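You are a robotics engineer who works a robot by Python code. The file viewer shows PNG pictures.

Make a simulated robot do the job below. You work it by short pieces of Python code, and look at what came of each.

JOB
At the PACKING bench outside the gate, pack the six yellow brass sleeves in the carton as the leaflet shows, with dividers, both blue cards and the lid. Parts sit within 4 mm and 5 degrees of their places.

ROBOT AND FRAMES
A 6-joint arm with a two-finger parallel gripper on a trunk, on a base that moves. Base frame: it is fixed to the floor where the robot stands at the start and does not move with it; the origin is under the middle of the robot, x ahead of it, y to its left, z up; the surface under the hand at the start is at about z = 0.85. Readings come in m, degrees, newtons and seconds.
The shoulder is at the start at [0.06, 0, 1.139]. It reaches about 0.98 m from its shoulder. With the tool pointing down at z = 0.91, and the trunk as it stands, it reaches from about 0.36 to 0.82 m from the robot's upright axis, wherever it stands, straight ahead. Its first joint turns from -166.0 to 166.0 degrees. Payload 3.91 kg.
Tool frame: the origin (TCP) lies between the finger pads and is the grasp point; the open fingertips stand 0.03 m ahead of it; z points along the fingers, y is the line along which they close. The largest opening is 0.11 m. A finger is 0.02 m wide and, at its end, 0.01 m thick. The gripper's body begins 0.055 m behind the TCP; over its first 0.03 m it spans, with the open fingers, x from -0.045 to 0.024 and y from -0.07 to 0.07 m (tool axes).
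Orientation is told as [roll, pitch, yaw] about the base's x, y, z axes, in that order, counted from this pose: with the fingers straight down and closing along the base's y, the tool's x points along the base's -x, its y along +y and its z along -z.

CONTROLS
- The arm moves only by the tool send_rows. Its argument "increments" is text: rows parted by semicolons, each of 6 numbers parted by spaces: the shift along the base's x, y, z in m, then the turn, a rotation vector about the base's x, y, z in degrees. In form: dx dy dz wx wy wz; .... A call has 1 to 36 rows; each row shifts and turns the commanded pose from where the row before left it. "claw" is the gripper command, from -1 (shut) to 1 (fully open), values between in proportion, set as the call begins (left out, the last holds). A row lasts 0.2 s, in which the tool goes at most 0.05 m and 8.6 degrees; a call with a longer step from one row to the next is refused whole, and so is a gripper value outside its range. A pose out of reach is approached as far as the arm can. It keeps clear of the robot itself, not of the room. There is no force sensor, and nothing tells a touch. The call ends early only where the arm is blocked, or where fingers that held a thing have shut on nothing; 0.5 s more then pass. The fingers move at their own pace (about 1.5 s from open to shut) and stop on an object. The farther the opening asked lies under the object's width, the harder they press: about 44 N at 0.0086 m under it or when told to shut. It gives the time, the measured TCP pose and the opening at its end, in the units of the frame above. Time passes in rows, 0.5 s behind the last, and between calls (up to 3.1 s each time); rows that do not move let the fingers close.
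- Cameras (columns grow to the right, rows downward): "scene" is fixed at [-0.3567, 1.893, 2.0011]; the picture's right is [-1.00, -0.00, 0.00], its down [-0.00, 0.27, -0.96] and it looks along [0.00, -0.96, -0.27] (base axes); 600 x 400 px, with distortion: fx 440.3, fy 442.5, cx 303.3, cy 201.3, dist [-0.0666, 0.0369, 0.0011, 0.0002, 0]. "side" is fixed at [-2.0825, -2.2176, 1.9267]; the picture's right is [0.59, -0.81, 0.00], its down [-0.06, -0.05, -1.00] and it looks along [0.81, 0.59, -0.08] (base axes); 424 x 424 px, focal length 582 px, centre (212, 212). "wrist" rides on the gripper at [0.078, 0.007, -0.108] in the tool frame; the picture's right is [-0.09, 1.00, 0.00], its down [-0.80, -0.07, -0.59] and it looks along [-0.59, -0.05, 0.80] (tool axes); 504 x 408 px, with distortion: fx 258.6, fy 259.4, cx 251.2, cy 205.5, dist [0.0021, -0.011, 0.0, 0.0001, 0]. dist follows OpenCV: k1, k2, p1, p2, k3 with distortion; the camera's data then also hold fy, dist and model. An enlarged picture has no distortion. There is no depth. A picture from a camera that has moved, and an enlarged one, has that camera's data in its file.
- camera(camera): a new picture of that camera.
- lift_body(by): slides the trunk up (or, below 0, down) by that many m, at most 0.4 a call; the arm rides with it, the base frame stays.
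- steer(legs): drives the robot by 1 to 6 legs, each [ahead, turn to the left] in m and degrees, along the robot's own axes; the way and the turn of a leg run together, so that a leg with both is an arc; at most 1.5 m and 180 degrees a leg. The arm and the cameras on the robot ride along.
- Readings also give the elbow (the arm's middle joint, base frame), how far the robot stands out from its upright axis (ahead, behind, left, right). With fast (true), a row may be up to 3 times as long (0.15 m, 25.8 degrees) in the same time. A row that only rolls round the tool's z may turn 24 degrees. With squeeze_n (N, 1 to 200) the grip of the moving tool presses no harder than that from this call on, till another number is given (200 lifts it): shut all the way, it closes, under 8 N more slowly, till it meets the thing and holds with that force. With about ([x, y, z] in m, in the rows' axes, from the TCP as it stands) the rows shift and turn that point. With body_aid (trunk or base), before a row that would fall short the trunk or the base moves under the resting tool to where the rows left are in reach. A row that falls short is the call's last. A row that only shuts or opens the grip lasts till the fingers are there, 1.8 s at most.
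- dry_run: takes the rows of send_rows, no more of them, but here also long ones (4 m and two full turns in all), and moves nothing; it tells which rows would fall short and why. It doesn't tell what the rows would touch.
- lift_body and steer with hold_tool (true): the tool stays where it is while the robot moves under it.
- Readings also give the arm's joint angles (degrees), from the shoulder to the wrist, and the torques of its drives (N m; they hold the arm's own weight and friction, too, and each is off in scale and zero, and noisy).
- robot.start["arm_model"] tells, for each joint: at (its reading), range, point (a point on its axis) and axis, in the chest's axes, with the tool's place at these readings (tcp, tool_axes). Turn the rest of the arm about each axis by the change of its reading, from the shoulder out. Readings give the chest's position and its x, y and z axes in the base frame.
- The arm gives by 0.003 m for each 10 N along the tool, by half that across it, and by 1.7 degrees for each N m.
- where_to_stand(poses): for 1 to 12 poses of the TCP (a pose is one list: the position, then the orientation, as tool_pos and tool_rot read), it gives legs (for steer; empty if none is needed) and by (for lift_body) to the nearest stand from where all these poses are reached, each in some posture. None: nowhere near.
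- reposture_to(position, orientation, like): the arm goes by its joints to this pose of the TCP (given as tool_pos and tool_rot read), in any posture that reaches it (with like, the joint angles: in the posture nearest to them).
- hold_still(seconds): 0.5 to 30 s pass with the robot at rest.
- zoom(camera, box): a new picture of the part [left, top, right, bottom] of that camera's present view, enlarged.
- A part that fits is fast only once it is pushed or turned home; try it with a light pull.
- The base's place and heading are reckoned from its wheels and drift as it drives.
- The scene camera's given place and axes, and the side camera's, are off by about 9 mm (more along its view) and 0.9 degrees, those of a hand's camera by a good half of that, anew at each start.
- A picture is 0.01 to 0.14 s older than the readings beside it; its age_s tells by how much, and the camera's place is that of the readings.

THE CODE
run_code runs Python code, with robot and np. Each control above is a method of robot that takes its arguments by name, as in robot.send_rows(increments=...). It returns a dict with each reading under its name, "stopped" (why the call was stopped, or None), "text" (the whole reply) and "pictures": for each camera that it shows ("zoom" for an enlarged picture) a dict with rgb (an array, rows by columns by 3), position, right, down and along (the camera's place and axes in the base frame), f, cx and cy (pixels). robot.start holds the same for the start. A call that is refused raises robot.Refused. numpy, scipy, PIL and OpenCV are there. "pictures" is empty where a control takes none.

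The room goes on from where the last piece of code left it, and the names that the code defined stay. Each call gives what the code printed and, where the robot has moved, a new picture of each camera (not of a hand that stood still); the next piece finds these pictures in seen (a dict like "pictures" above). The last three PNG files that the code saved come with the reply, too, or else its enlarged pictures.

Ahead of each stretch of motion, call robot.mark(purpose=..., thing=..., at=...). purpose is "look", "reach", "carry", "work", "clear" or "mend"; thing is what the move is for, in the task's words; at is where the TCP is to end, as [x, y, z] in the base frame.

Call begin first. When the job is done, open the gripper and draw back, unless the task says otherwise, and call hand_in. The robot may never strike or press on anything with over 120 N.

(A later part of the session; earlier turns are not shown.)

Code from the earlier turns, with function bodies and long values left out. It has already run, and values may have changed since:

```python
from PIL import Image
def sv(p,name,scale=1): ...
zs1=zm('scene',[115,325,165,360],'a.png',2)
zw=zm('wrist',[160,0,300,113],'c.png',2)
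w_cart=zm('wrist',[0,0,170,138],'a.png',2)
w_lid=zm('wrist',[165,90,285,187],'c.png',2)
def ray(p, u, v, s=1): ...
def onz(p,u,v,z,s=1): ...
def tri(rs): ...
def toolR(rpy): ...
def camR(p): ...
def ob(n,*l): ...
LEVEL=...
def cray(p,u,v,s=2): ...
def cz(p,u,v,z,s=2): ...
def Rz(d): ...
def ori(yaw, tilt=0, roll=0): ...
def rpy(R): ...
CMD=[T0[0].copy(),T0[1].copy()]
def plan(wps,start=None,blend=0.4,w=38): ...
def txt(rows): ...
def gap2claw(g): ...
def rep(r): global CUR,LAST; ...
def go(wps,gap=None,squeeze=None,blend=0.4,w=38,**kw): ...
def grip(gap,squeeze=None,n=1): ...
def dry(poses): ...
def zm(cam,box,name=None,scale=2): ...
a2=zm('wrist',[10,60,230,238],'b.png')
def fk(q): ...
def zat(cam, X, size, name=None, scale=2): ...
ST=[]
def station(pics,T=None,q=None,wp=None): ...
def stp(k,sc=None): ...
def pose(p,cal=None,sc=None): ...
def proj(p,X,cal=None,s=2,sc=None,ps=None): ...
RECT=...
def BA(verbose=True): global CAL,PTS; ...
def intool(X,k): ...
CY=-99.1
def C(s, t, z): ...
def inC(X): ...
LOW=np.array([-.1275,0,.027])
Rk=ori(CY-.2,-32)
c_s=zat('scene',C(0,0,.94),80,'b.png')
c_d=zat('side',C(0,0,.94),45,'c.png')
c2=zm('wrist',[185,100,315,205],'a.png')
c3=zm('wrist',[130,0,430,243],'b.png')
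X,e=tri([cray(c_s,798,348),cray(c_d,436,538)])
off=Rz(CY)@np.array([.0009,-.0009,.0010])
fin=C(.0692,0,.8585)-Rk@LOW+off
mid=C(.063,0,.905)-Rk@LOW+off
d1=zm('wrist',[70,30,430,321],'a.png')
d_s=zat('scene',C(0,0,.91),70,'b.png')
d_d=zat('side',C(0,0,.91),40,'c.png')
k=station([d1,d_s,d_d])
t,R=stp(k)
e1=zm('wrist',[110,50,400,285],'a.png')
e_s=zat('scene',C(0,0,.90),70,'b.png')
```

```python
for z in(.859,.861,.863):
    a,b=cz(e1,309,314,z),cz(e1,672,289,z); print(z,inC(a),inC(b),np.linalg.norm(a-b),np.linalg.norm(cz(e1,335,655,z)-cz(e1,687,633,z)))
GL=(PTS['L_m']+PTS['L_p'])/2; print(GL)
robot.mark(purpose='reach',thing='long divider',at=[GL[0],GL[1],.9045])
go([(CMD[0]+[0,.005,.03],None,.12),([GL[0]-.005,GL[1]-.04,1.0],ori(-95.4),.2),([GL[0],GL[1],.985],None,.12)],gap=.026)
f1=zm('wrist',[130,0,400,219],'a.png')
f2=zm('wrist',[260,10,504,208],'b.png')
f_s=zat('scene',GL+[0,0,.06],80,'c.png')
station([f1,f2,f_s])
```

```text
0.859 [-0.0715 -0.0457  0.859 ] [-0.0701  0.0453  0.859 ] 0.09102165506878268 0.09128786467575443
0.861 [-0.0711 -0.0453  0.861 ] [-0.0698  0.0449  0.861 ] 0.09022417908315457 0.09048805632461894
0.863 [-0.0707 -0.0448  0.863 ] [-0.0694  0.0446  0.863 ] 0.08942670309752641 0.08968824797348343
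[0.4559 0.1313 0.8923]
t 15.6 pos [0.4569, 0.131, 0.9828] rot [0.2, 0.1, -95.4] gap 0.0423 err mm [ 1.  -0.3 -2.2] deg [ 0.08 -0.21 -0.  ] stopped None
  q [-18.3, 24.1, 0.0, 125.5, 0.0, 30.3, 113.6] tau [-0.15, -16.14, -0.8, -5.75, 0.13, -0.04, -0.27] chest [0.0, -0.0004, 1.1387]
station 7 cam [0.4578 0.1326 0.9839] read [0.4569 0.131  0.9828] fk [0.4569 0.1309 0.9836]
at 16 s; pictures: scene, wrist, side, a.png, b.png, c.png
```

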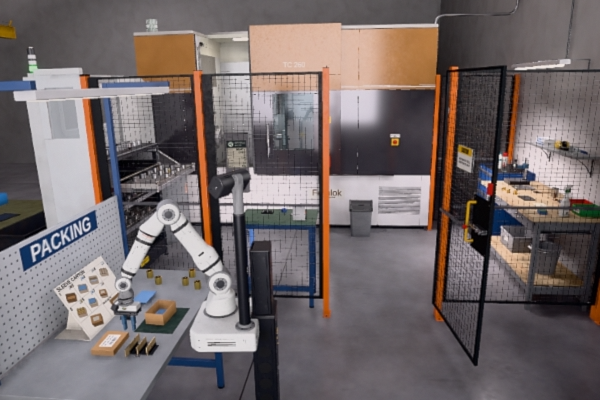

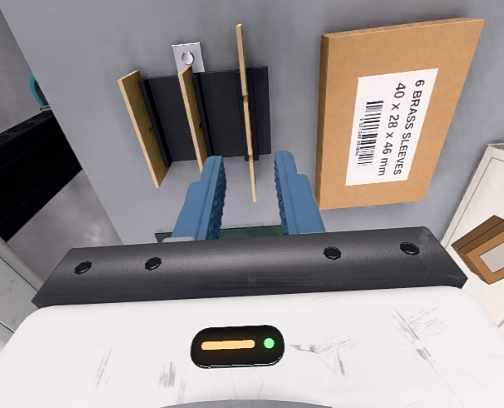

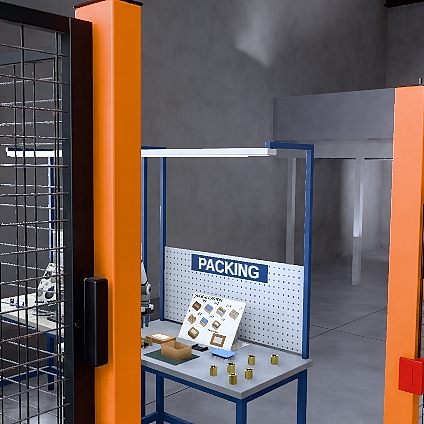

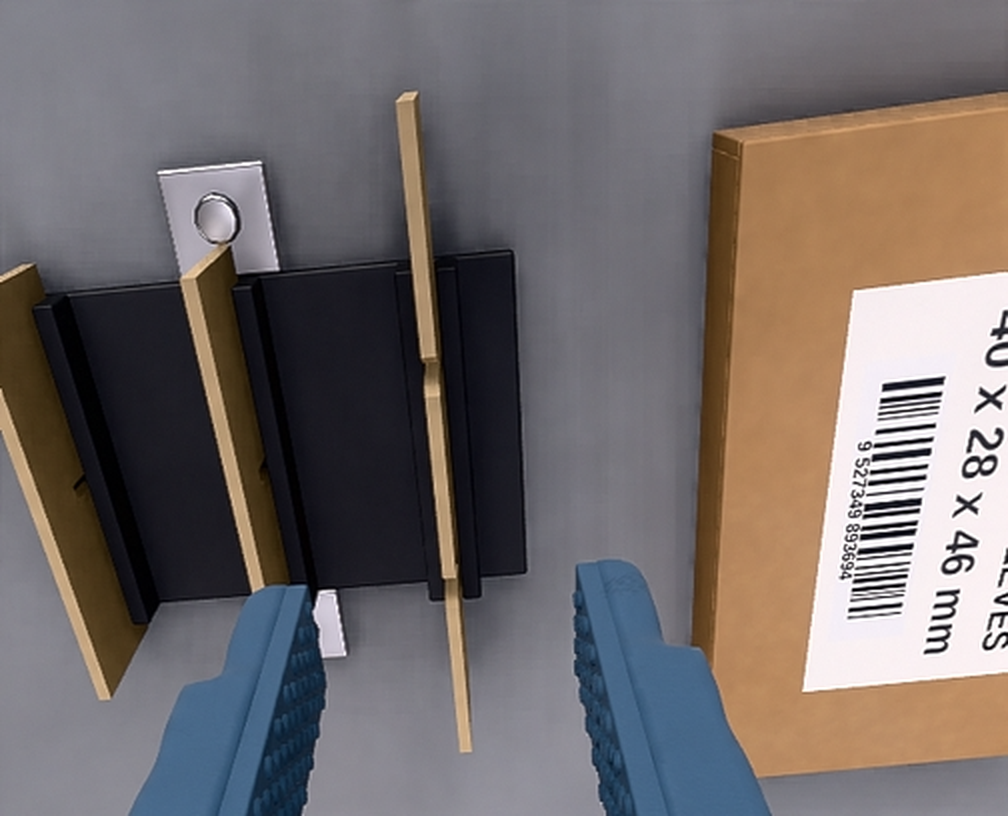

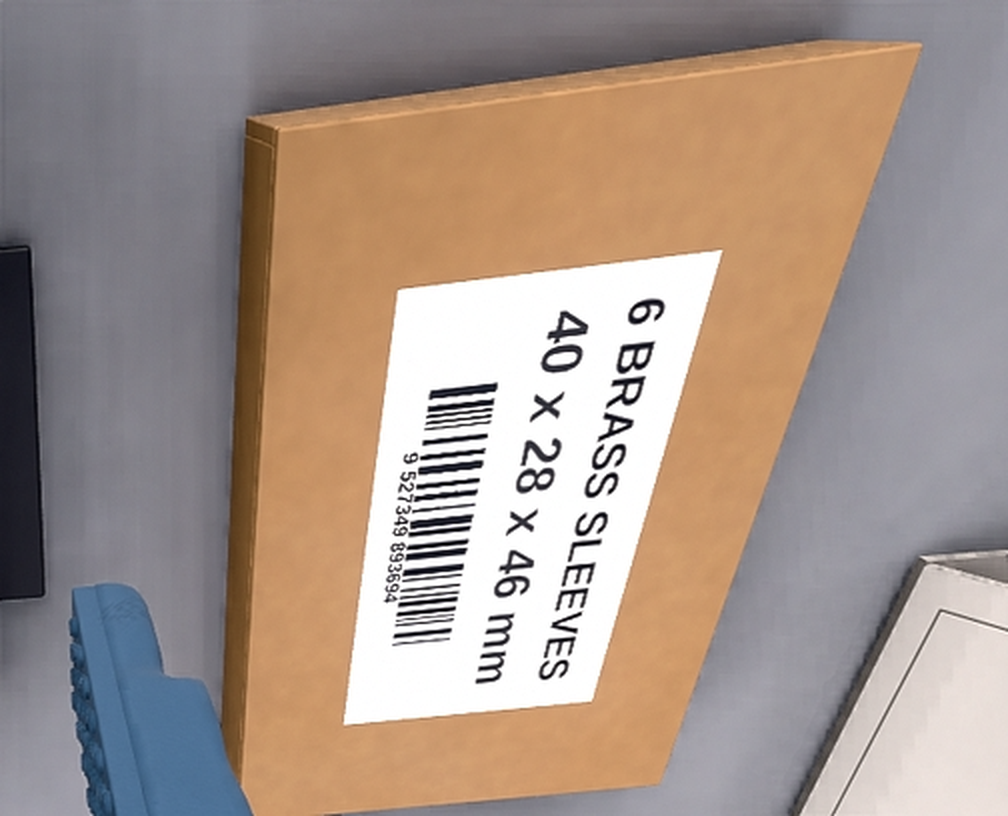

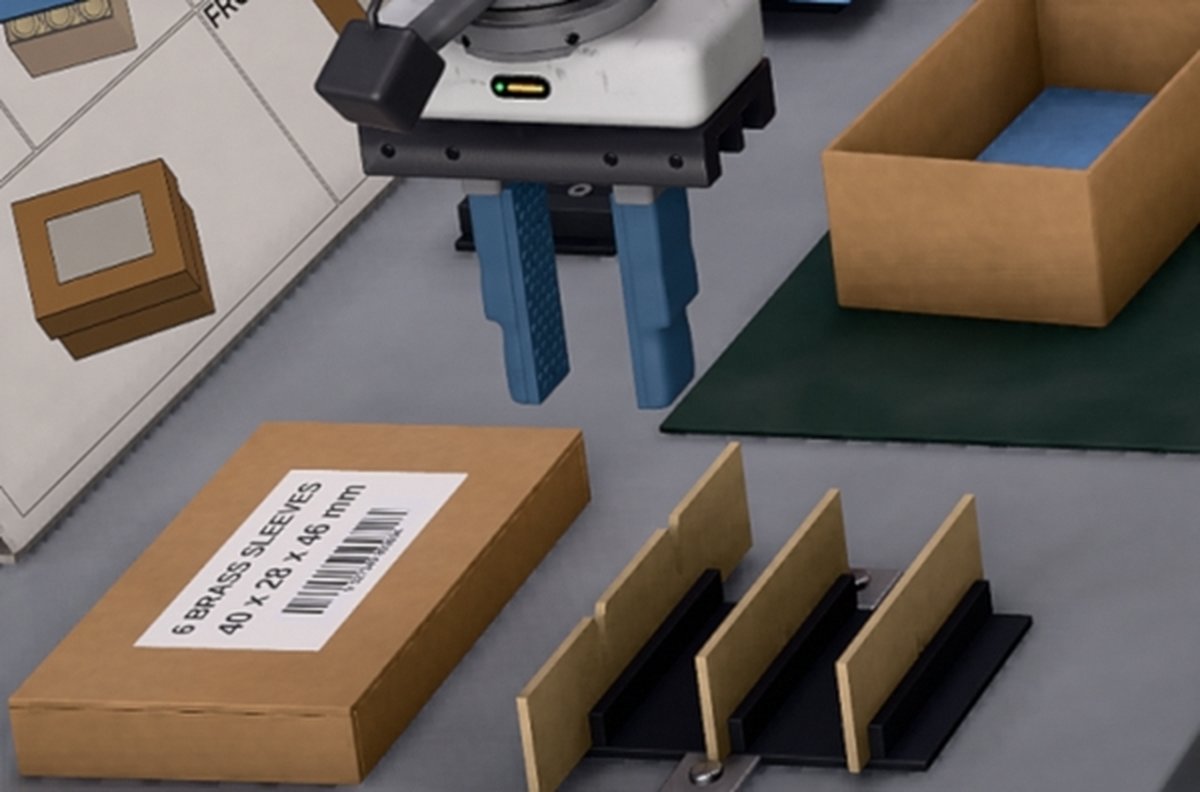

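```python
ob('L_p',(f1,405,99),(f_s,523,696));ob('L_m',(f1,466,751),(f_s,734,443));ob('S1_p',(f1,189,279),(f_s,701,657));ob('S1_m',(f_s,834,489))
ob('S2_m',(f1,104,699),(f_s,969,494),(zs1,932,260));ob('S2_p',(f_s,842,664),(zs1,739,513))
ob('lid_np',(f2,277,130),(f_s,354,709));ob('lid_fp',(f2,923,43),(f_s,8,704));ob('lid_fm',(f2,662,784),(f_s,263,421));ob('lid_nm',(f_s,582,429))
ob('lab_np',(f2,398,290),(f_s,320,650));ob('lab_fp',(f2,722,250),(f_s,134,646));ob('lab_nm',(f2,343,725),(f_s,468,474))
ob('lab_fm',(f2,593,701),(f_s,290,470),(w_lid,302,557)); LEVEL[5].append('lab_fm'); LEVEL[4]+=['S2_m','S2_p']
ob('t_s1',(f_s,676,161));ob('t_s2',(f_s,611,159));ob('t_s3',(f_s,453,153));ob('t_s4',(f_s,388,151));ob('t_led',(f_s,499,86))
ob('mat_np',(d1,97,117));ob('mat_fp',(d1,721,8));ob('t_s1',(d_s,694,105));ob('t_s2',(d_s,631,101));ob('t_s3',(d_s,479,92));ob('t_s4',(d_s,417,88));ob('t_led',(d_s,546,17))
BA(False)
for n in('L_p','L_m','S1_p','S1_m','S2_p','S2_m','lid_np','lid_fp','lid_fm','lid_nm','t_Ln','t_Rf'): print(n,PTS[n])
zL=PTS['L_p'][2]
print('thick',np.linalg.norm(cz(f1,396,100,zL)-cz(f1,414,98,zL)))
print('in tool',intool(cz(f1,405,99,zL),7),intool(cz(f1,466,751,zL),7))
print('label',np.linalg.norm(PTS['lab_np']-PTS['lab_fp']),np.linalg.norm(PTS['lab_np']-PTS['lab_nm']))
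for u in(190,405,417,428,435,645,652,668,680,888): print(u,intool(cz(zw,u,473+7*(u-190)/698,zL),7))
f3=zm('wrist',[100,40,280,186],'a.png'); f3['st']=7; print(f3['position'],f1['position'])
```

```text
cost 1205.6292481402534 524 195
scene [-0.001   0.0003 -0.0156] [ 0.8832 -0.1308  0.9737]
side [-0.0003 -0.0078  0.0019] [-0.1225 -0.2127 -0.846 ]
wrist [-0.      0.0018 -0.0048] [-0.691   0.223  -0.0818]
wrist sd [0.0001 0.0003 0.0005] [0.0779 0.0484 0.0427]
st 0 [0.4719 0.154  1.2016] [-0.1371  1.5867 -1.0948] [-0.2864  0.0276 -0.0025]
st 1 [ 0.5401 -0.0985  1.0598] [-0.165   0.0279  0.9639] [-0.0401  0.012   0.0313]
st 2 [ 0.598  -0.1251  0.8935] [-0.1691  0.2775  0.9397] [ 0.0416 -0.0048 -0.008 ]
st 4 [ 0.4189 -0.1196  1.0146] [ 0.1494 -0.1401  0.382 ] [ 0.0012 -0.0401 -0.046 ]
st 5 [ 0.4161 -0.1307  0.9497] [ 0.0412 -0.0694 -0.1897] [-0.017  -0.054  -0.0009]
st 7 [0.4571 0.1315 0.9835] [-0.0575  0.0171  0.0512] [-0.045  -0.0063  0.0238]
out ct_np wrist 0 [-2.3573 -0.2485]
out c2_fm scene 0 [0.7882 2.123 ]
out lid_nm side 0 [ 2.0188 -0.1974]
out mat_fm wrist 1 [2.0022 0.5518]
out S2_p scene 7 [ -0.7115 477.989 ]
out S2_p scene 0 [ -0.2238 479.1871]
out lid_fp scene 7 [ 0.0424 -2.8072]
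mat_fp centre [ 0.3962 -0.1344  0.8529] L 0.2598 W 0.1990 yaw -95.29
ct_fp centre [ 0.4117 -0.1542  0.9136] L 0.1485 W 0.0997 yaw -99.06
c1_fp centre [ 0.5923 -0.1823  0.8713] L 0.1396 W 0.0905 yaw -95.20
c2_fp centre [ 0.5757 -0.3615  0.8713] L 0.1390 W 0.0908 yaw -95.45
lid_fp centre [0.5742 0.1018 0.8769] L 0.1576 W 0.1093 yaw -93.54
L_p [0.4626 0.2025 0.8918]
L_m [0.4496 0.0611 0.8923]
S1_p [0.4156 0.182  0.8917]
S1_m [0.407  0.0897 0.8924]
S2_p [0.2    0.6625 0.9231]
S2_m [0.3622 0.094  0.8925]
lid_np [0.5245 0.1838 0.8768]
lid_fp [0.6335 0.177  0.8767]
lid_fm [0.6239 0.0197 0.8772]
lid_nm [0.5147 0.0266 0.8769]
t_Ln [ 0.0099 -0.056   0.0298]
t_Rf [-0.0099  0.0561  0.0299]
thick 0.003186031566086013
in tool [ 0.0715 -0.0011  0.0917] [-0.0711 -0.0012  0.0918]
label 0.05996264032004945 0.10004033139605054
190 [-0.0711 -0.0014  0.0918]
405 [-0.0274 -0.0014  0.0917]
417 [-0.0249 -0.0014  0.0917]
428 [-0.0227 -0.0014  0.0917]
435 [-0.0213 -0.0014  0.0917]
645 [ 0.0214 -0.0014  0.0917]
652 [ 0.0229 -0.0014  0.0917]
668 [ 0.0261 -0.0014  0.0917]
680 [ 0.0286 -0.0014  0.0917]
888 [ 0.0709 -0.0014  0.0917]
[0.472  0.2091 1.0924] [0.4725 0.2099 1.0928]
at 16 s; pictures: a.png
```

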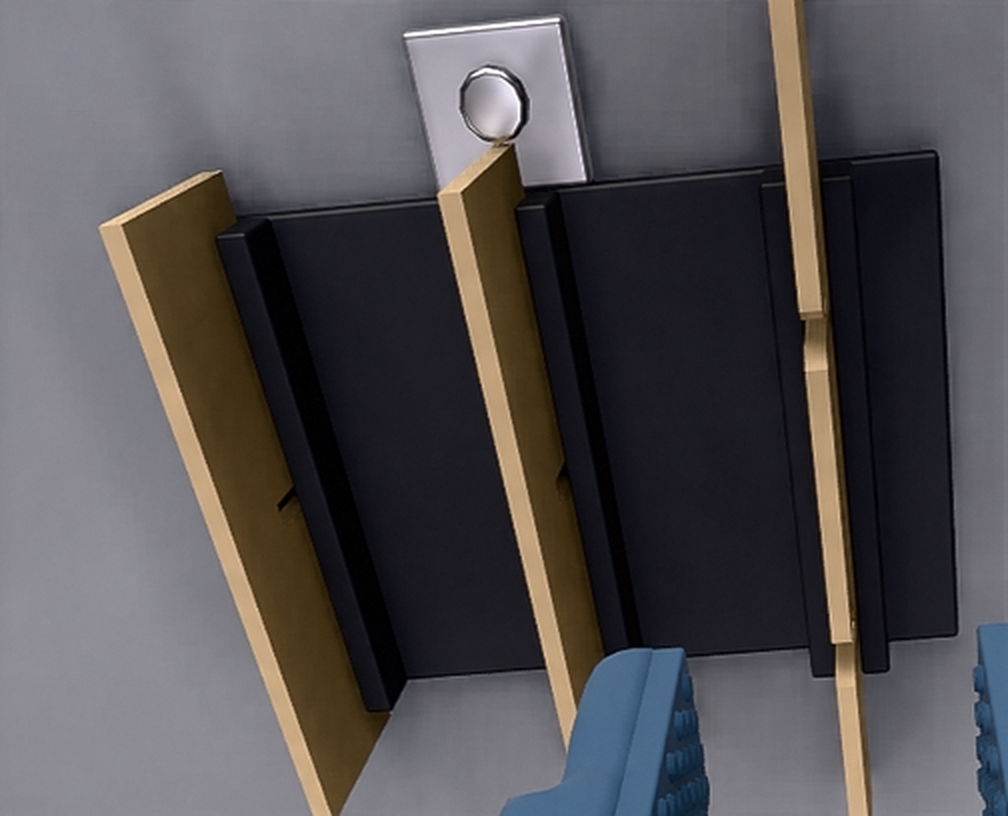

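```python
station([f3])
ob('S2_p',(f3,109,226));ob('S1_p',(f3,450,193)); PTS['S2_p']=np.array([.371,.186,.8925])
ob('rk_a',(f3,938,151),(f1,513,250),(zw,726,547));ob('rk_b',(f3,957,635),(f1,526,574),(zw,374,545))
ob('tab_a',(f3,402,35),(f1,158,173),(zw,849,133));ob('tab_b',(f3,565,19),(f1,262,163),(zw,840,269))
LEVEL+= [['rk_a','rk_b'],['tab_a','tab_b']]
BA(False)
for n in('L_p','L_m','S1_p','S1_m','S2_p','S2_m','lid_np','lid_fp','lid_fm','lid_nm','t_Ln','t_Rf','rk_a','tab_a'): print(n,PTS[n])
zL=PTS['L_p'][2]
print('thick',np.linalg.norm(cz(f1,396,100,zL)-cz(f1,414,98,zL)))
print('in tool',intool(cz(f1,405,99,zL),7),intool(cz(f1,466,751,zL),7))
print('label',np.linalg.norm(PTS['lab_np']-PTS['lab_fp']),np.linalg.norm(PTS['lab_np']-PTS['lab_nm']))
print([round(intool(cz(zw,u,473+7*(u-190)/698,zL),7)[0]*1000,1) for u in(190,405,417,428,435,645,652,668,680,888)])
for a in('L','S1','S2'):
    d=PTS[a+'_m']-PTS[a+'_p']; print(a,(PTS[a+'_m']+PTS[a+'_p'])/2,np.linalg.norm(d),np.degrees(np.arctan2(d[1],d[0])))
```

```text
station 8 cam [0.4578 0.1326 0.9839] read [0.4569 0.131  0.9828] fk [0.4569 0.1309 0.9836]
cost 73.64256091041307 562 213
scene [-0.004  -0.0105 -0.0112] [ 0.6124 -0.0988  0.8477]
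side [-0.0016 -0.0033  0.0053] [-0.0925 -0.1507 -0.6389]
wrist [ 0.0001  0.0021 -0.0041] [-0.5414  0.192  -0.0925]
wrist sd [0.0001 0.0003 0.0005] [0.0729 0.0465 0.0428]
st 0 [0.4721 0.1526 1.2017] [ 0.1162  0.1586 -0.9797] [-0.0463 -0.0149 -0.0039]
st 1 [ 0.5401 -0.0986  1.059 ] [-0.1297 -0.1351  0.137 ] [-0.0153  0.0685  0.0291]
st 2 [ 0.5979 -0.1248  0.8927] [-0.2986  0.6339  0.0953] [ 0.0389 -0.0078 -0.0013]
st 4 [ 0.4189 -0.1198  1.0142] [ 0.2009 -0.3098 -0.0276] [-0.0269 -0.0051 -0.0374]
st 5 [ 0.4161 -0.1307  0.9493] [ 0.045  -0.0858 -0.6793] [-0.0334 -0.0186  0.0048]
st 7 [0.4572 0.1313 0.9838] [ 0.005  -0.2     0.3914] [0.0101 0.0522 0.0216]
st 8 [0.4572 0.1315 0.9839] [-0.0055  0.0333  0.4517] [ 0.0135 -0.002   0.0167]
out lid_np scene 7 [-2.0363 -0.4893]
out lid_fp scene 7 [-0.1631 -2.5488]
out tab_b wrist 8 [-2.2882 -0.185 ]
mat_fp centre [ 0.3961 -0.1339  0.852 ] L 0.2591 W 0.1989 yaw -95.32
ct_fp centre [ 0.4116 -0.154   0.9125] L 0.1481 W 0.0997 yaw -99.11
c1_fp centre [ 0.592  -0.1822  0.8695] L 0.1393 W 0.0905 yaw -95.24
c2_fp centre [ 0.5753 -0.3608  0.8694] L 0.1384 W 0.0907 yaw -95.51
lid_fp centre [0.574  0.1016 0.8764] L 0.1574 W 0.1092 yaw -93.60
L_p [0.4626 0.2022 0.8919]
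L_m [0.4495 0.0609 0.8919]
S1_p [0.4156 0.1818 0.8919]
S1_m [0.4071 0.0895 0.892 ]
S2_p [0.3707 0.1861 0.8919]
S2_m [0.3621 0.0936 0.892 ]
lid_np [0.5245 0.1836 0.8764]
lid_fp [0.6334 0.1768 0.8764]
lid_fm [0.6236 0.0196 0.8765]
lid_nm [0.5145 0.0266 0.8763]
t_Ln [ 0.0098 -0.0558  0.03  ]
t_Rf [-0.0098  0.0559  0.03  ]
rk_a [0.4794 0.1693 0.8525]
tab_a [0.4056 0.198  0.8538]
thick 0.0031836397360401323
in tool [ 0.0714 -0.0012  0.092 ] [-0.0708 -0.0012  0.0919]
label 0.05993060355866103 0.09989724211199251
[np.float64(-71.0), np.float64(-27.4), np.float64(-25.0), np.float64(-22.7), np.float64(-21.3), np.float64(21.3), np.float64(22.7), np.float64(26.0), np.float64(28.4), np.float64(70.7)]
L [0.456  0.1315 0.8919] 0.14187769502868838 -95.29345444284293
S1 [0.4113 0.1357 0.8919] 0.09270355117754552 -95.3080767415453
S2 [0.3664 0.1399 0.892 ] 0.09287242308052404 -95.33533350532728
at 16 s; pictures: none, as the robot has not moved
```

```python
go([([.4551,.1314,.906],ori(-95.35),.09)])
g1=zm('wrist',[130,0,400,219],'a.png'); k=station([g1])
grip(0,squeeze=30)
g2=zm('wrist',[130,20,400,239],'b.png'); k=station([g2])
```

```text
t 18.1 pos [0.4562, 0.1319, 0.9054] rot [0.2, 0.0, -95.4] gap 0.0263 err mm [ 1.1  0.5 -0.6] deg [-0.02 -0.2  -0.05] stopped None
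  q [-18.4, 34.7, 0.0, 125.9, -0.1, 19.4, 113.8] tau [0.11, -18.49, -0.73, -4.4, 0.01, -0.14, -0.17] chest [0.0, -0.0003, 1.1387]
station 9 cam [0.456  0.1332 0.9057] read [0.4562 0.1319 0.9054] fk [0.4561 0.1313 0.9048]
t 19.5 pos [0.4562, 0.1321, 0.9057] rot [-0.1, 0.0, -95.3] gap 0.0018 err mm [ 1.1  0.7 -0.3] deg [0.01 0.1  0.05] stopped None
  q [-18.4, 34.6, 0.0, 125.8, 0.0, 19.5, 113.7] tau [0.53, -18.06, -0.53, -4.72, 0.11, -0.11, -0.22] chest [0.0001, -0.0003, 1.1387]
station 10 cam [0.4558 0.1334 0.906 ] read [0.4562 0.1321 0.9057] fk [0.457  0.1317 0.9058]
at 20 s; pictures: scene, wrist, side, a.png, b.png
```

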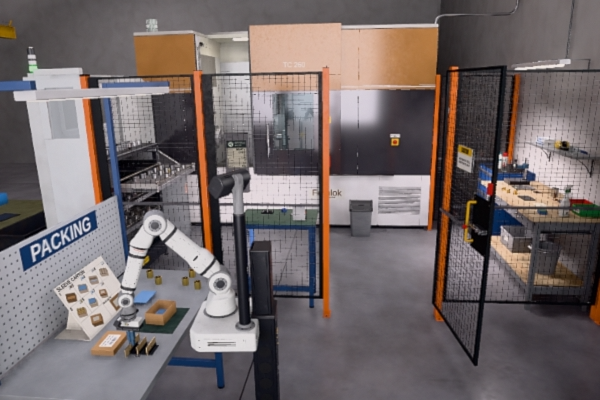

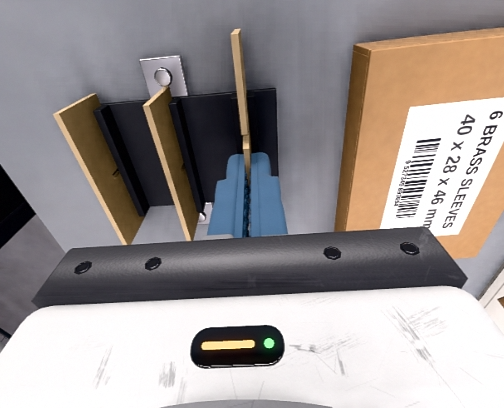

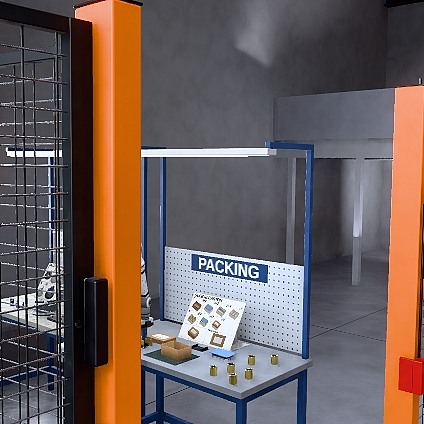

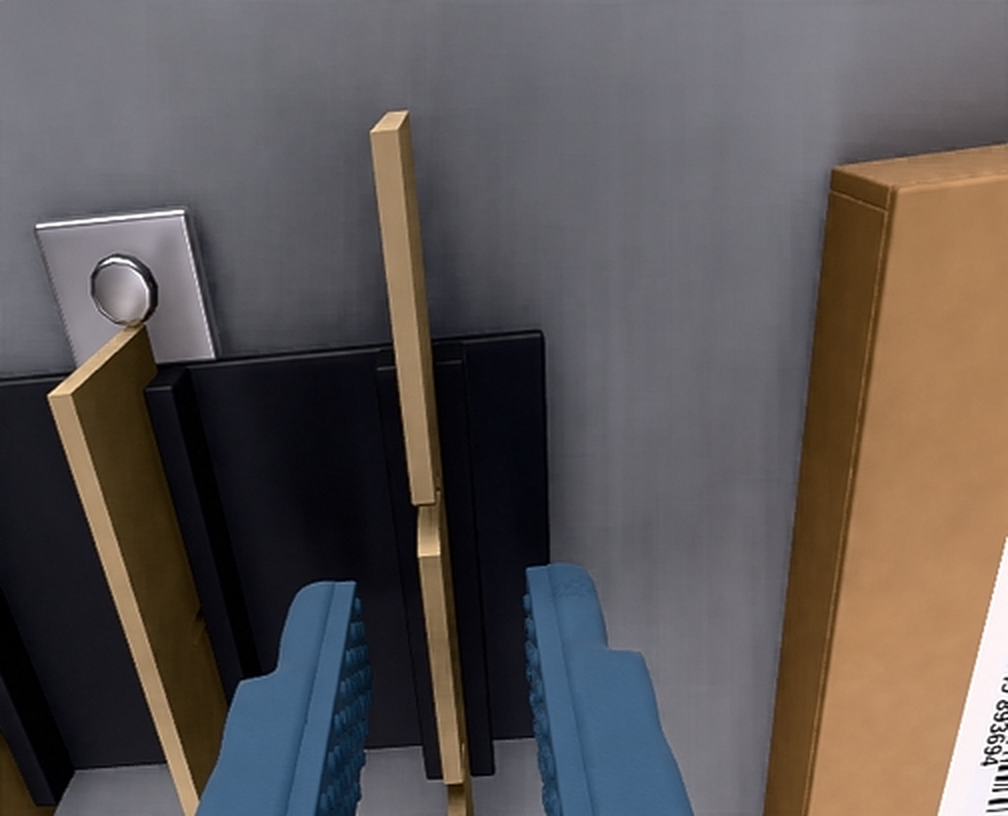

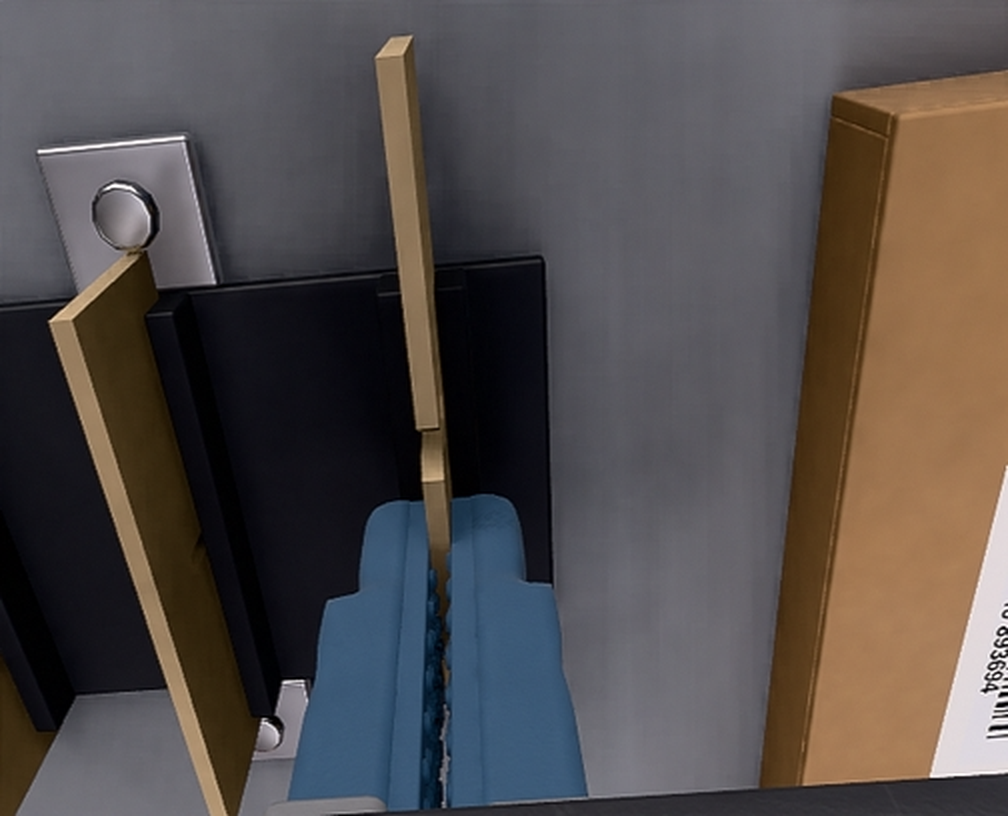

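```python
ob('L_p',(g1,383,131));ob('S1_p',(g1,60,395));ob('rk_a',(g1,543,330));ob('tab_a',(g1,35,226));ob('lid_np',(g1,893,194))
BA(False)
zL=PTS['L_p'][2]
ST[10]['p'],ST[10]['R']=stp(9)
top=intool(cz(g2,389,57,zL),10); bot=intool(cz(g2,403,36,zL-.040),10); print('end top',top,'end bottom',bot)
for h in(.038,.04,.042): print(h,intool(cz(g1,399,111,zL-h),9),intool(cz(g1,383,131,zL),9))
X,e=tri([cray(g1,399,111),cray(zs1,277,731)]);print('bottom',X,e)
CC=np.r_[np.mean([PTS[n] for n in RECT[1]],0)[:2],0]
DL=np.array([top[0]-.071,0,top[2]+.040])   # bottom centre in tool
Rk=ori(CY)
pre=C(0,0,.922)-Rk@DL-[.001,.0005,-.0007]
robot.mark(purpose='carry',thing='long divider',at=(pre-[0,0,.061]).tolist())
go([(CMD[0]+[0,0,.03],None,.07),(CMD[0]+[-.004,-.03,.085],None,.15),(pre+[.002,.02,.014],Rk,.2),(pre,Rk,.06)])
h1=zm('wrist',[130,0,400,219],'a.png')
h2=zm('wrist',[150,0,330,146],'b.png')
h_d=zat('side',C(0,0,.92),40,'c.png')
h_s=zat('scene',C(0,0,.93),70)
station([h1,h2,h_d,h_s])
```

```text
cost 75.70058601584502 578 219
scene [-0.0037 -0.0107 -0.0123] [ 0.6122 -0.096   0.8475]
side [-0.0016 -0.0035  0.0041] [-0.0925 -0.1506 -0.6367]
wrist [ 0.0001  0.0021 -0.0042] [-0.5337  0.1922 -0.0965]
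wrist sd [0.0001 0.0003 0.0005] [0.0729 0.0462 0.0427]
st 0 [0.4721 0.1527 1.2017] [ 0.0654  0.2881 -0.9386] [-0.0425 -0.0181 -0.0066]
st 1 [ 0.5401 -0.0986  1.059 ] [-0.151  -0.1054  0.1062] [-0.0181  0.0709  0.026 ]
st 2 [ 0.5979 -0.1247  0.8926] [-0.307   0.686   0.0217] [ 0.0364 -0.008  -0.0015]
st 4 [ 0.4189 -0.1198  1.0142] [ 0.1322 -0.2926 -0.0602] [-0.0277 -0.0016 -0.0378]
st 5 [ 0.416  -0.1307  0.9492] [-0.0237 -0.0723 -0.7458] [-0.0321 -0.0158  0.0049]
st 7 [0.4572 0.1314 0.9838] [-0.0533 -0.053   0.3253] [0.0109 0.0529 0.0078]
st 8 [0.4572 0.1317 0.9838] [-0.037   0.204   0.3932] [ 0.021  -0.0021  0.0214]
st 9 [0.4564 0.1314 0.9055] [ 0.3463 -0.7565  0.2332] [-0.0003  0.0051  0.0321]
out lid_fp scene 7 [-0.1141 -2.5933]
out tab_b wrist 8 [-2.2458 -0.112 ]
mat_fp centre [ 0.396  -0.1339  0.8519] L 0.2592 W 0.1990 yaw -95.32
ct_fp centre [ 0.4115 -0.154   0.9124] L 0.1481 W 0.0997 yaw -99.11
c1_fp centre [ 0.592  -0.1822  0.8694] L 0.1394 W 0.0905 yaw -95.24
c2_fp centre [ 0.5753 -0.3608  0.8693] L 0.1385 W 0.0907 yaw -95.52
lid_fp centre [0.574  0.1017 0.8763] L 0.1574 W 0.1093 yaw -93.60
end top [0.0711 0.     0.0137] end bottom [ 0.0712 -0.      0.0537]
0.038 [ 0.0714 -0.0005  0.0517] [ 0.0713 -0.0006  0.0137]
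0.04 [ 0.0714 -0.0006  0.0537] [ 0.0713 -0.0006  0.0137]
0.042 [ 0.0713 -0.0007  0.0557] [ 0.0713 -0.0006  0.0137]
bottom [0.4627 0.2025 0.8541] [0.0001, 0.0001]
t 22.9 pos [0.4117, -0.1541, 0.9756] rot [0.0, -0.2, -99.1] gap 0.002 err mm [ 1.2  0.5 -0.8] deg [-0.2   0.03  0.  ] stopped None
  q [23.7, 22.1, 0.0, 131.5, -0.1, 26.3, 75.5] tau [0.19, -14.81, -0.83, -5.45, -0.05, -0.16, -0.14] chest [0.0, -0.0002, 1.1387]
station 11 cam [ 0.4112 -0.1535  0.9768] read [ 0.4117 -0.1541  0.9756] fk [ 0.4118 -0.155   0.9757]
at 23 s; pictures: scene, wrist, side, a.png, b.png, c.png
```

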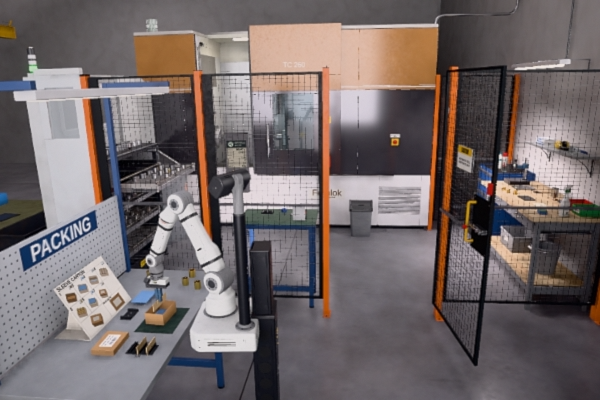

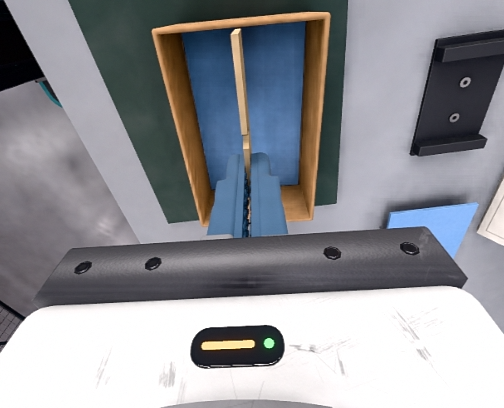

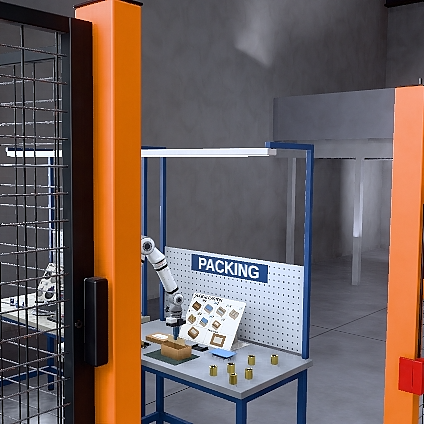

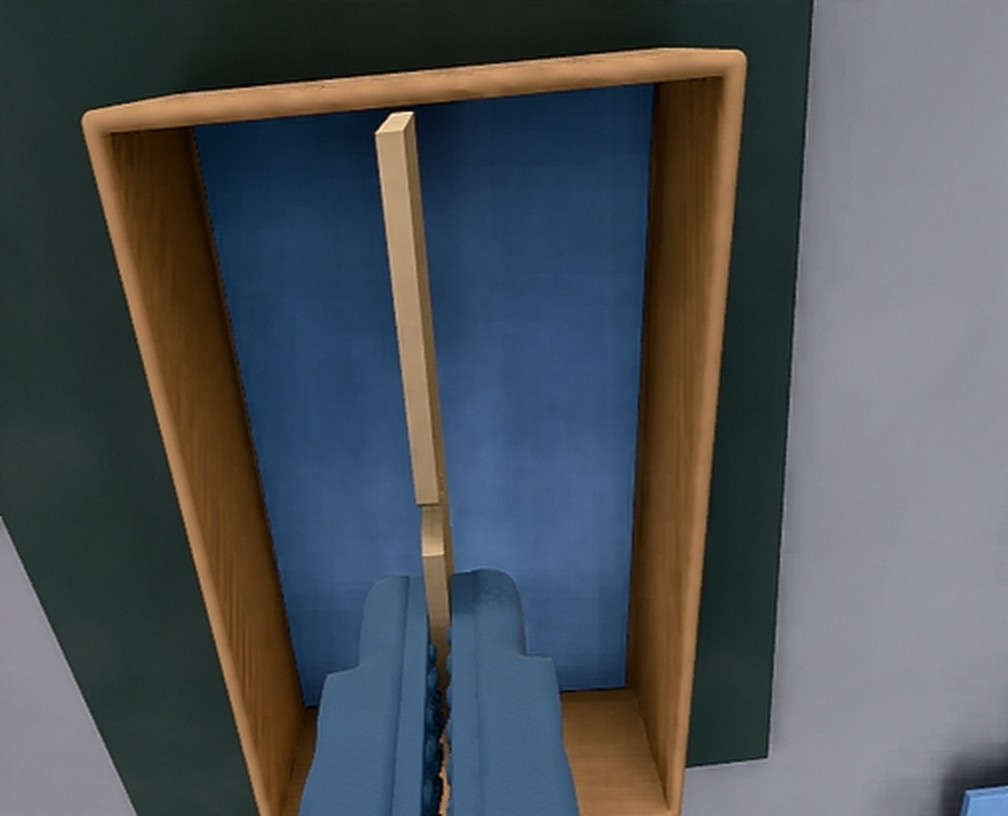

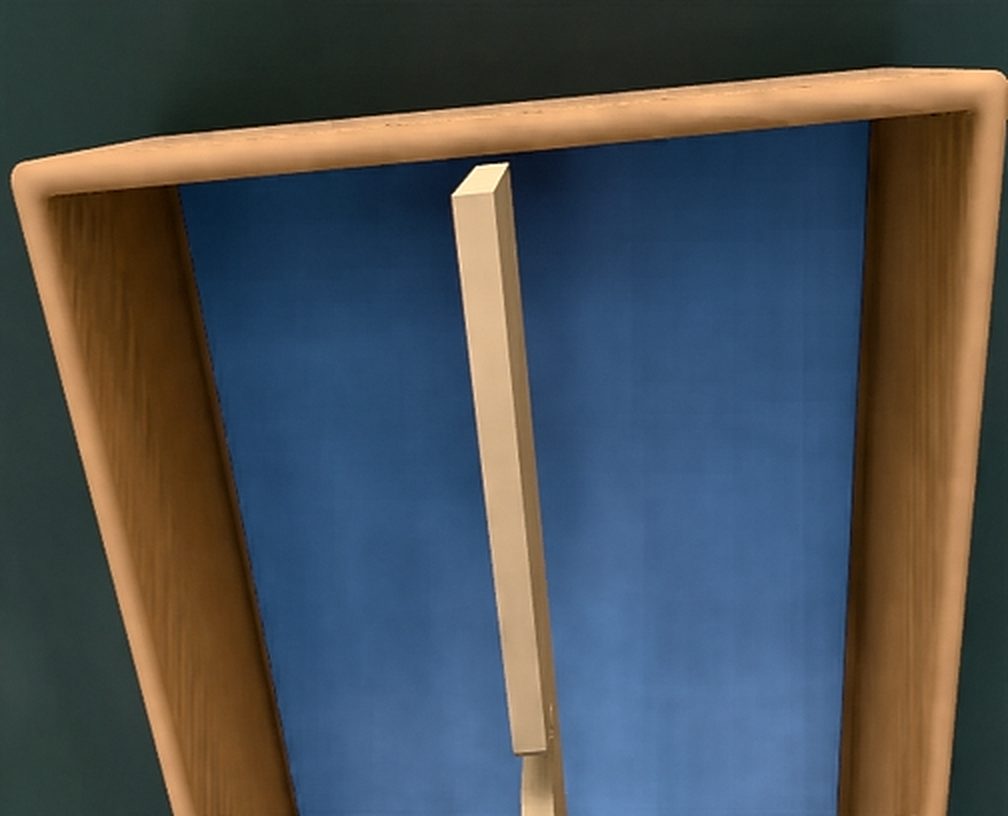

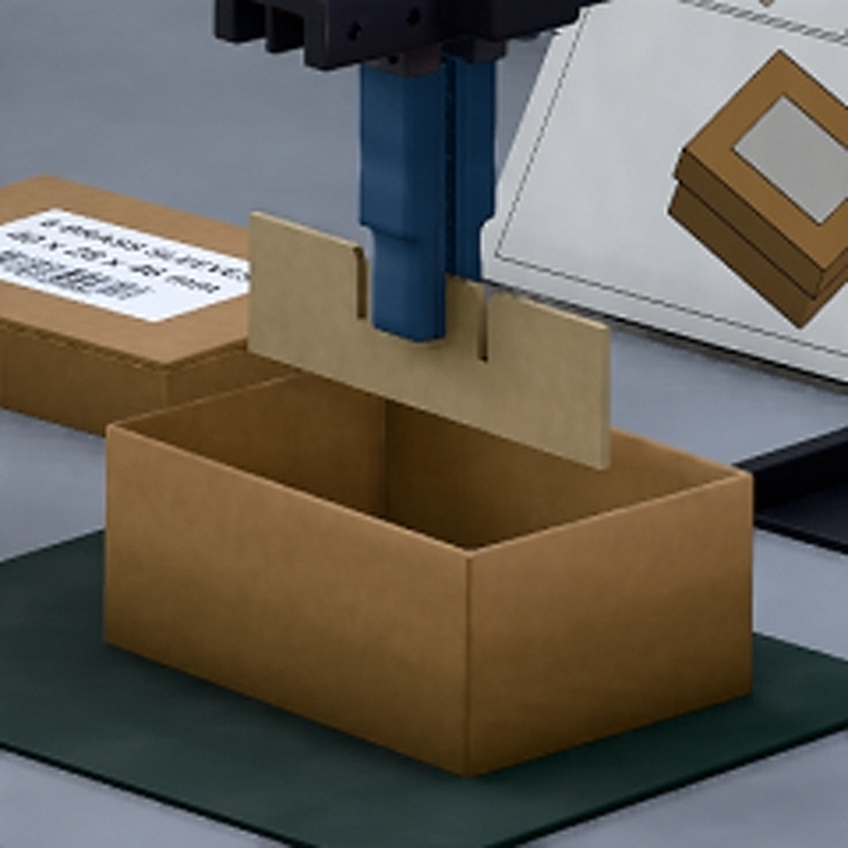

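```python
from scipy.ndimage import map_coordinates, gaussian_filter1d
def edge(p,A,B,nrm,hw=.003,w=(1,0,-1),n=12,sign=-1):
    # along A-B, search along nrm for the steepest change (sign) in the colour mix w
    im=np.asarray(p['rgb'],float)@np.array(w,float); out=[]
    d=np.linspace(-hw,hw,121)
    for s in np.linspace(0,1,n):
        X=np.array(A)+(np.array(B)-np.array(A))*s+d[:,None]*np.array(nrm)
        uv=proj(p,X,s=1)
        if uv.min()<0 or uv[:,0].max()>im.shape[1]-1 or uv[:,1].max()>im.shape[0]-1: continue
        g=sign*gaussian_filter1d(map_coordinates(im,[uv[:,1],uv[:,0]],order=3),3,order=1)
        out.append(X[np.argmax(g)])
    return np.array(out)
def carton_edges(p,s1=.04):
    es=Rz(CY)[:,0]; et=Rz(CY)[:,1]; z=.9115
    a=inC(edge(p,C(-.066,-.0507,z),C(s1,-.0507,z),-et,hw=.004)); b=inC(edge(p,C(-.066,.0507,z),C(min(s1,.02),.0507,z),et,hw=.004))
    c=inC(edge(p,C(-.0717,-.028,z),C(-.0717,.032,z),es,hw=.003))
    fa=np.polyfit(a[:,0],a[:,1],1); fb=np.polyfit(b[:,0],b[:,1],1)
    print('outer sides t=%.2f (%.2f deg), %.2f (%.2f deg); mid %.2f'%(fa[1]*1e3,np.degrees(fa[0]),fb[1]*1e3,np.degrees(fb[0]),(fa[1]+fb[1])*500),'near inner s',np.round(c[:,0]*1e3,1))
carton_edges(h1)
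t,R=stp(11)
print('divider near end',inC(cz(h2,492,164,(t+R@DL)[2])),inC(t+R@(DL+[.071,0,0])),'far',inC(t+R@(DL-[.071,0,0])))
print('far inner top', inC(cz(h1,667,811,.9115)),'card far corner',inC(cz(h1,627,687,.861)))
h3=zm('wrist',[180,150,340,280],'a.png');h3['st']=11
print(inC(edge(h3,C(.075,.03,.9115),C(.075,.045,.9115),Rz(CY)[:,0],n=4)),inC(edge(h3,C(.075,-.042,.9115),C(.075,-.047,.9115),Rz(CY)[:,0],n=2)))
```

```text
outer sides t=-50.58 (-0.48 deg), 50.91 (-0.46 deg); mid 0.16 near inner s [-71.4 -71.4 -71.4 -71.3 -71.3 -71.3 -71.2 -71.2 -71.1 -71.1 -71.1 -71. ]
divider near end [-0.0709 -0.      0.9223] [-0.0708  0.0001  0.9221] far [0.0712 0.0001 0.9225]
far inner top [0.0733 0.0469 0.9115] card far corner [0.0699 0.0447 0.861 ]
[[0.0765 0.03   0.9115]
 [0.0765 0.035  0.9115]
 [0.0766 0.04   0.9115]
 [0.0766 0.045  0.9115]] [[ 0.0736 -0.042   0.9115]
 [ 0.0759 -0.047   0.9115]]
at 23 s; pictures: a.png
```

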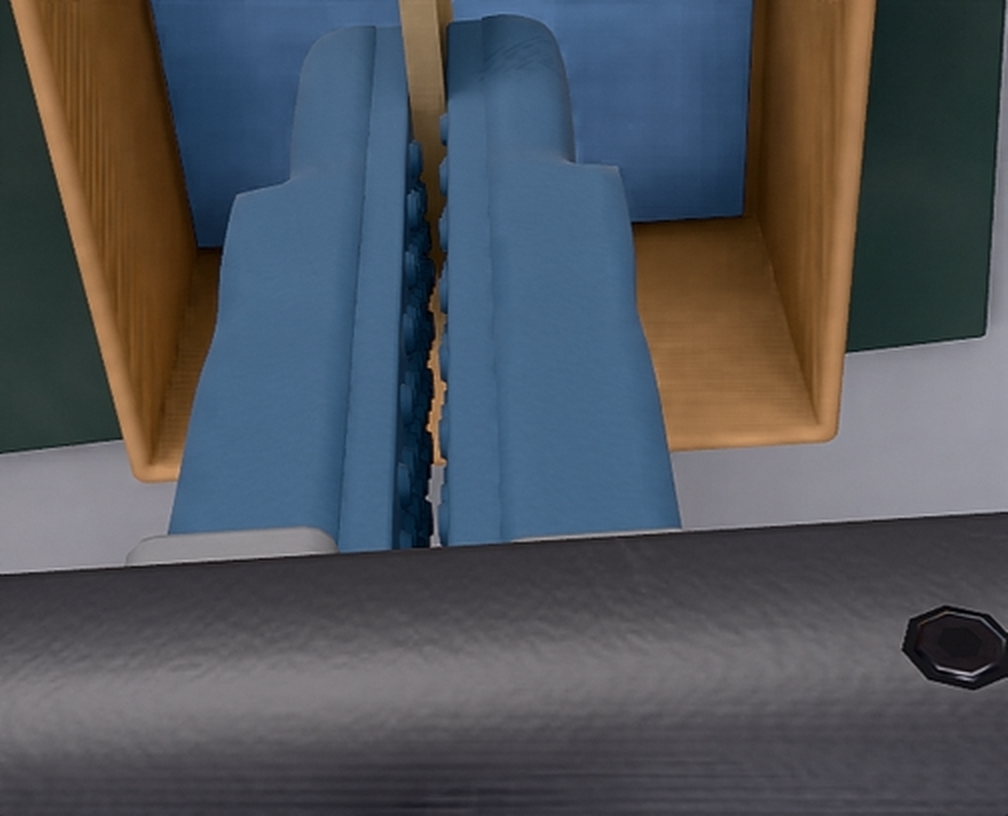

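```python
sh=Rz(CY)@np.array([.0005,.0001,0]); p0=CMD[0].copy()
CC=C(.0006,.0001,0); CY=-99.45
go([(p0+sh-[0,0,.005],ori(-99.5),.025),(p0+sh-[0,0,.018],None,.03),(p0+sh-[0,0,.055],None,.06),(p0+sh-[0,0,.0617],None,.025)])
i1=zm('wrist',[110,0,420,251],'a.png')
i_s=zat('scene',C(0,0,.90),70,'b.png')
k=station([i1,i_s]); carton_edges(i1,0)
t,R=stp(k); print(inC(t+R@DL))
```

```text
t 25.4 pos [0.4106, -0.1545, 0.9137] rot [0.0, -0.1, -99.5] gap 0.002 err mm [ 0.1  0.6 -1. ] deg [-0.1   0.02  0.  ] stopped None
  q [23.7, 31.2, 0.0, 131.9, -0.2, 16.9, 76.1] tau [0.0, -17.47, -0.84, -3.5, -0.03, -0.16, -0.13] chest [0.0001, -0.0003, 1.1387]
station 12 cam [ 0.4112 -0.1531  0.9149] read [ 0.4106 -0.1545  0.9137] fk [ 0.4109 -0.1546  0.9134]
outer sides t=-51.18 (-0.03 deg), 50.29 (-0.08 deg); mid -0.44 near inner s [-71.7 -71.7 -71.7 -71.6 -71.6 -71.8 -71.6 -71.6 -71.6 -71.6 -71.6 -71.6]
[-0.0005 -0.0007  0.8603]
at 25 s; pictures: scene, wrist, side, a.png, b.png
```

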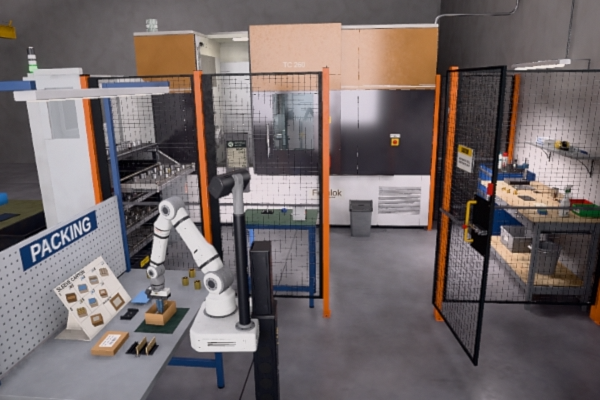

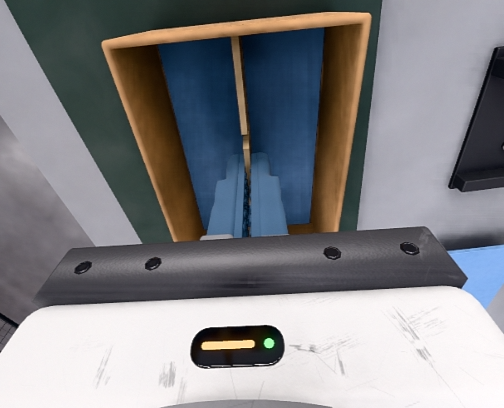

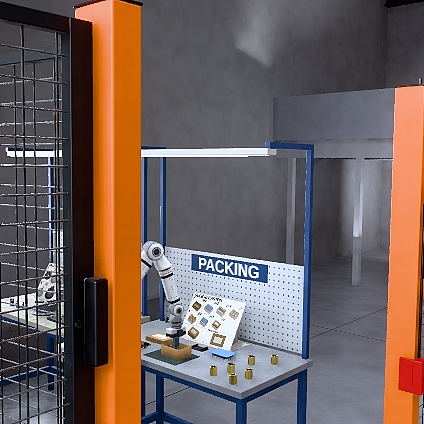

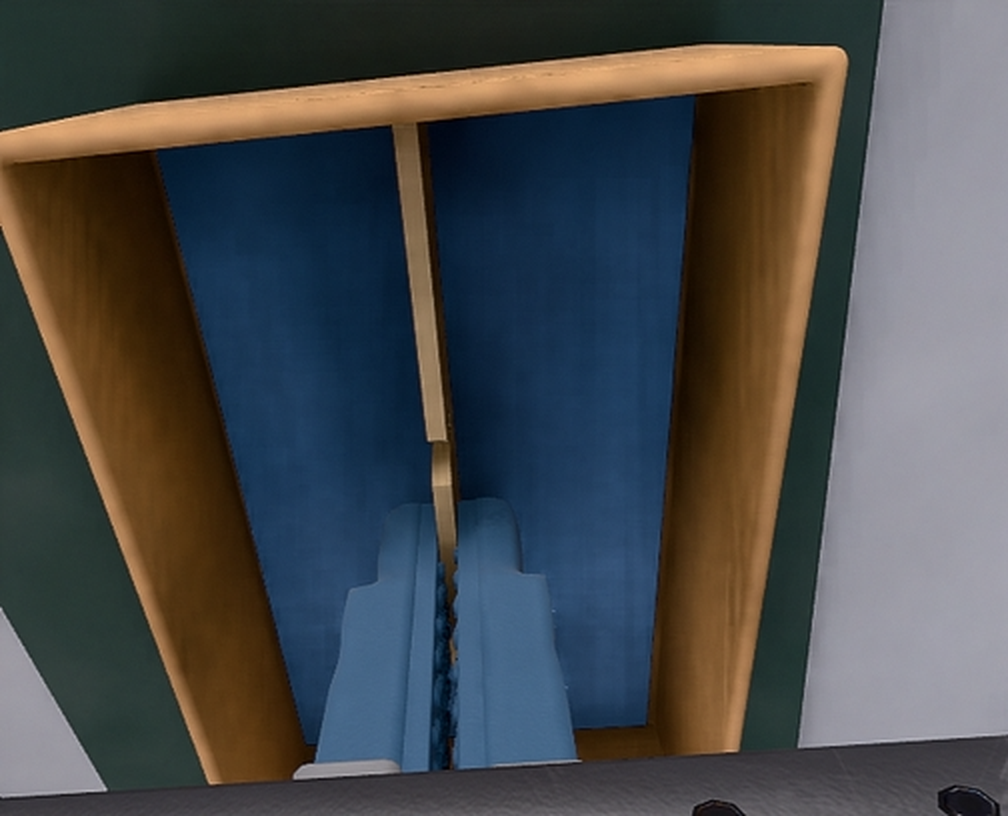

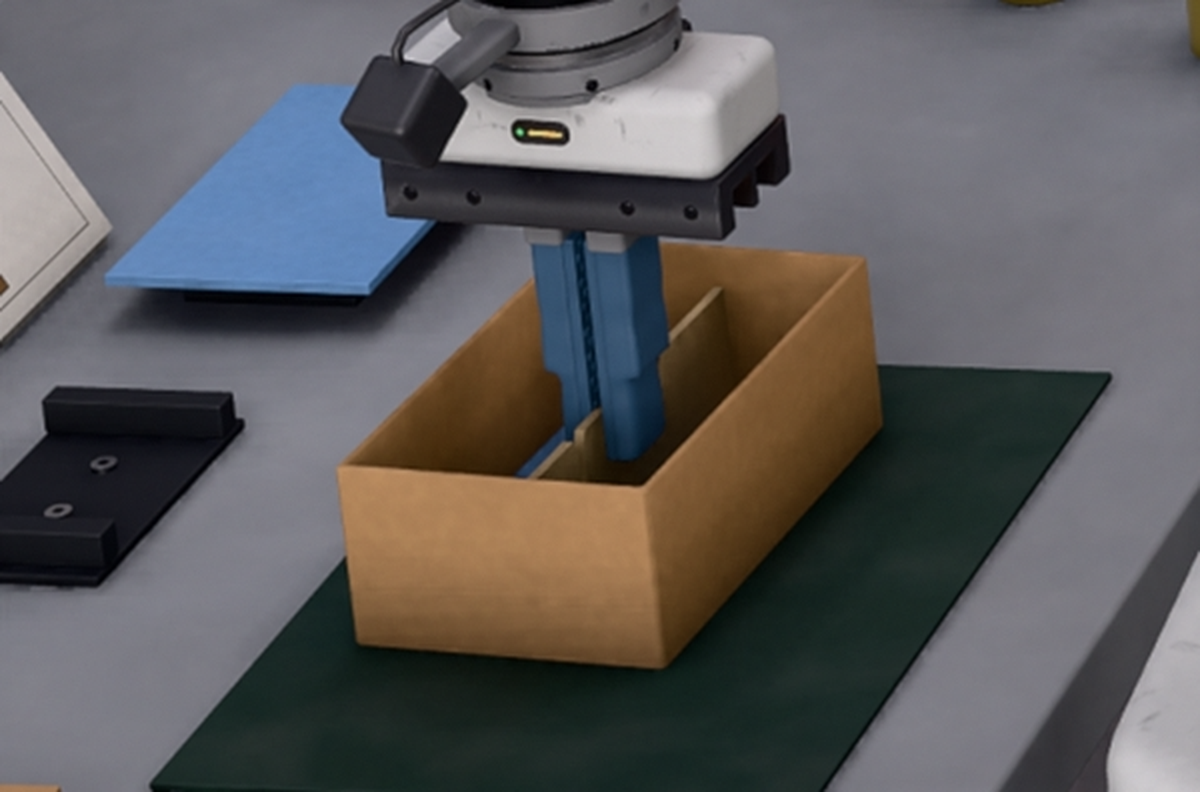

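```python
et=Rz(CY)[:,1]
for p in(h1,i1):
  for z in(.858,.860,.862):
    a=inC(edge(p,C(-.06,-.045,z),C(.04,-.045,z),-et,sign=1)); b=inC(edge(p,C(-.06,.045,z),C(.04,.045,z),et,sign=1))
    print(z,a[:,1].mean(),b[:,1].mean(),b[:,1].mean()-a[:,1].mean())
t,R=stp(11)
for q in([-.071,-.0015,.0137],[-.071,-.0015,.0537],[.071,-.0015,.0137],[.071,-.0015,.0537]): print(proj(h_d,t+R@q))
t,R=stp(12); print(proj(i_s,t+R@[-.071,0,.0137]),[proj(i_s,t+R@PTS[n]) for n in('t_s1','t_s4','t_led')])
im=Image.fromarray(h_d['rgb']).crop((110,90,330,250)).resize((1320,960),Image.LANCZOS); im.save('a.png')
```

```text
0.858 -0.04626666666666668 0.04578750000000001 0.09205416666666669
0.86 -0.0458 0.04543750000000001 0.09123750000000001
0.862 -0.045358333333333334 0.04511666666666667 0.090475
0.858 -0.046995833333333355 0.04535000000000001 0.09234583333333336
0.86 -0.046366666666666674 0.044866666666666666 0.09123333333333333
0.862 -0.045724999999999995 0.04439583333333335 0.09012083333333334
[602.8997 324.0974]
[602.1614 473.1865]
[251.3589 210.5021]
[250.9735 355.2201]
[719.2254 285.9566] [array([690.6367, 212.2613]), array([410.405 , 192.8316]), array([519.8926, 131.2793])]
at 25 s; pictures: a.png
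```

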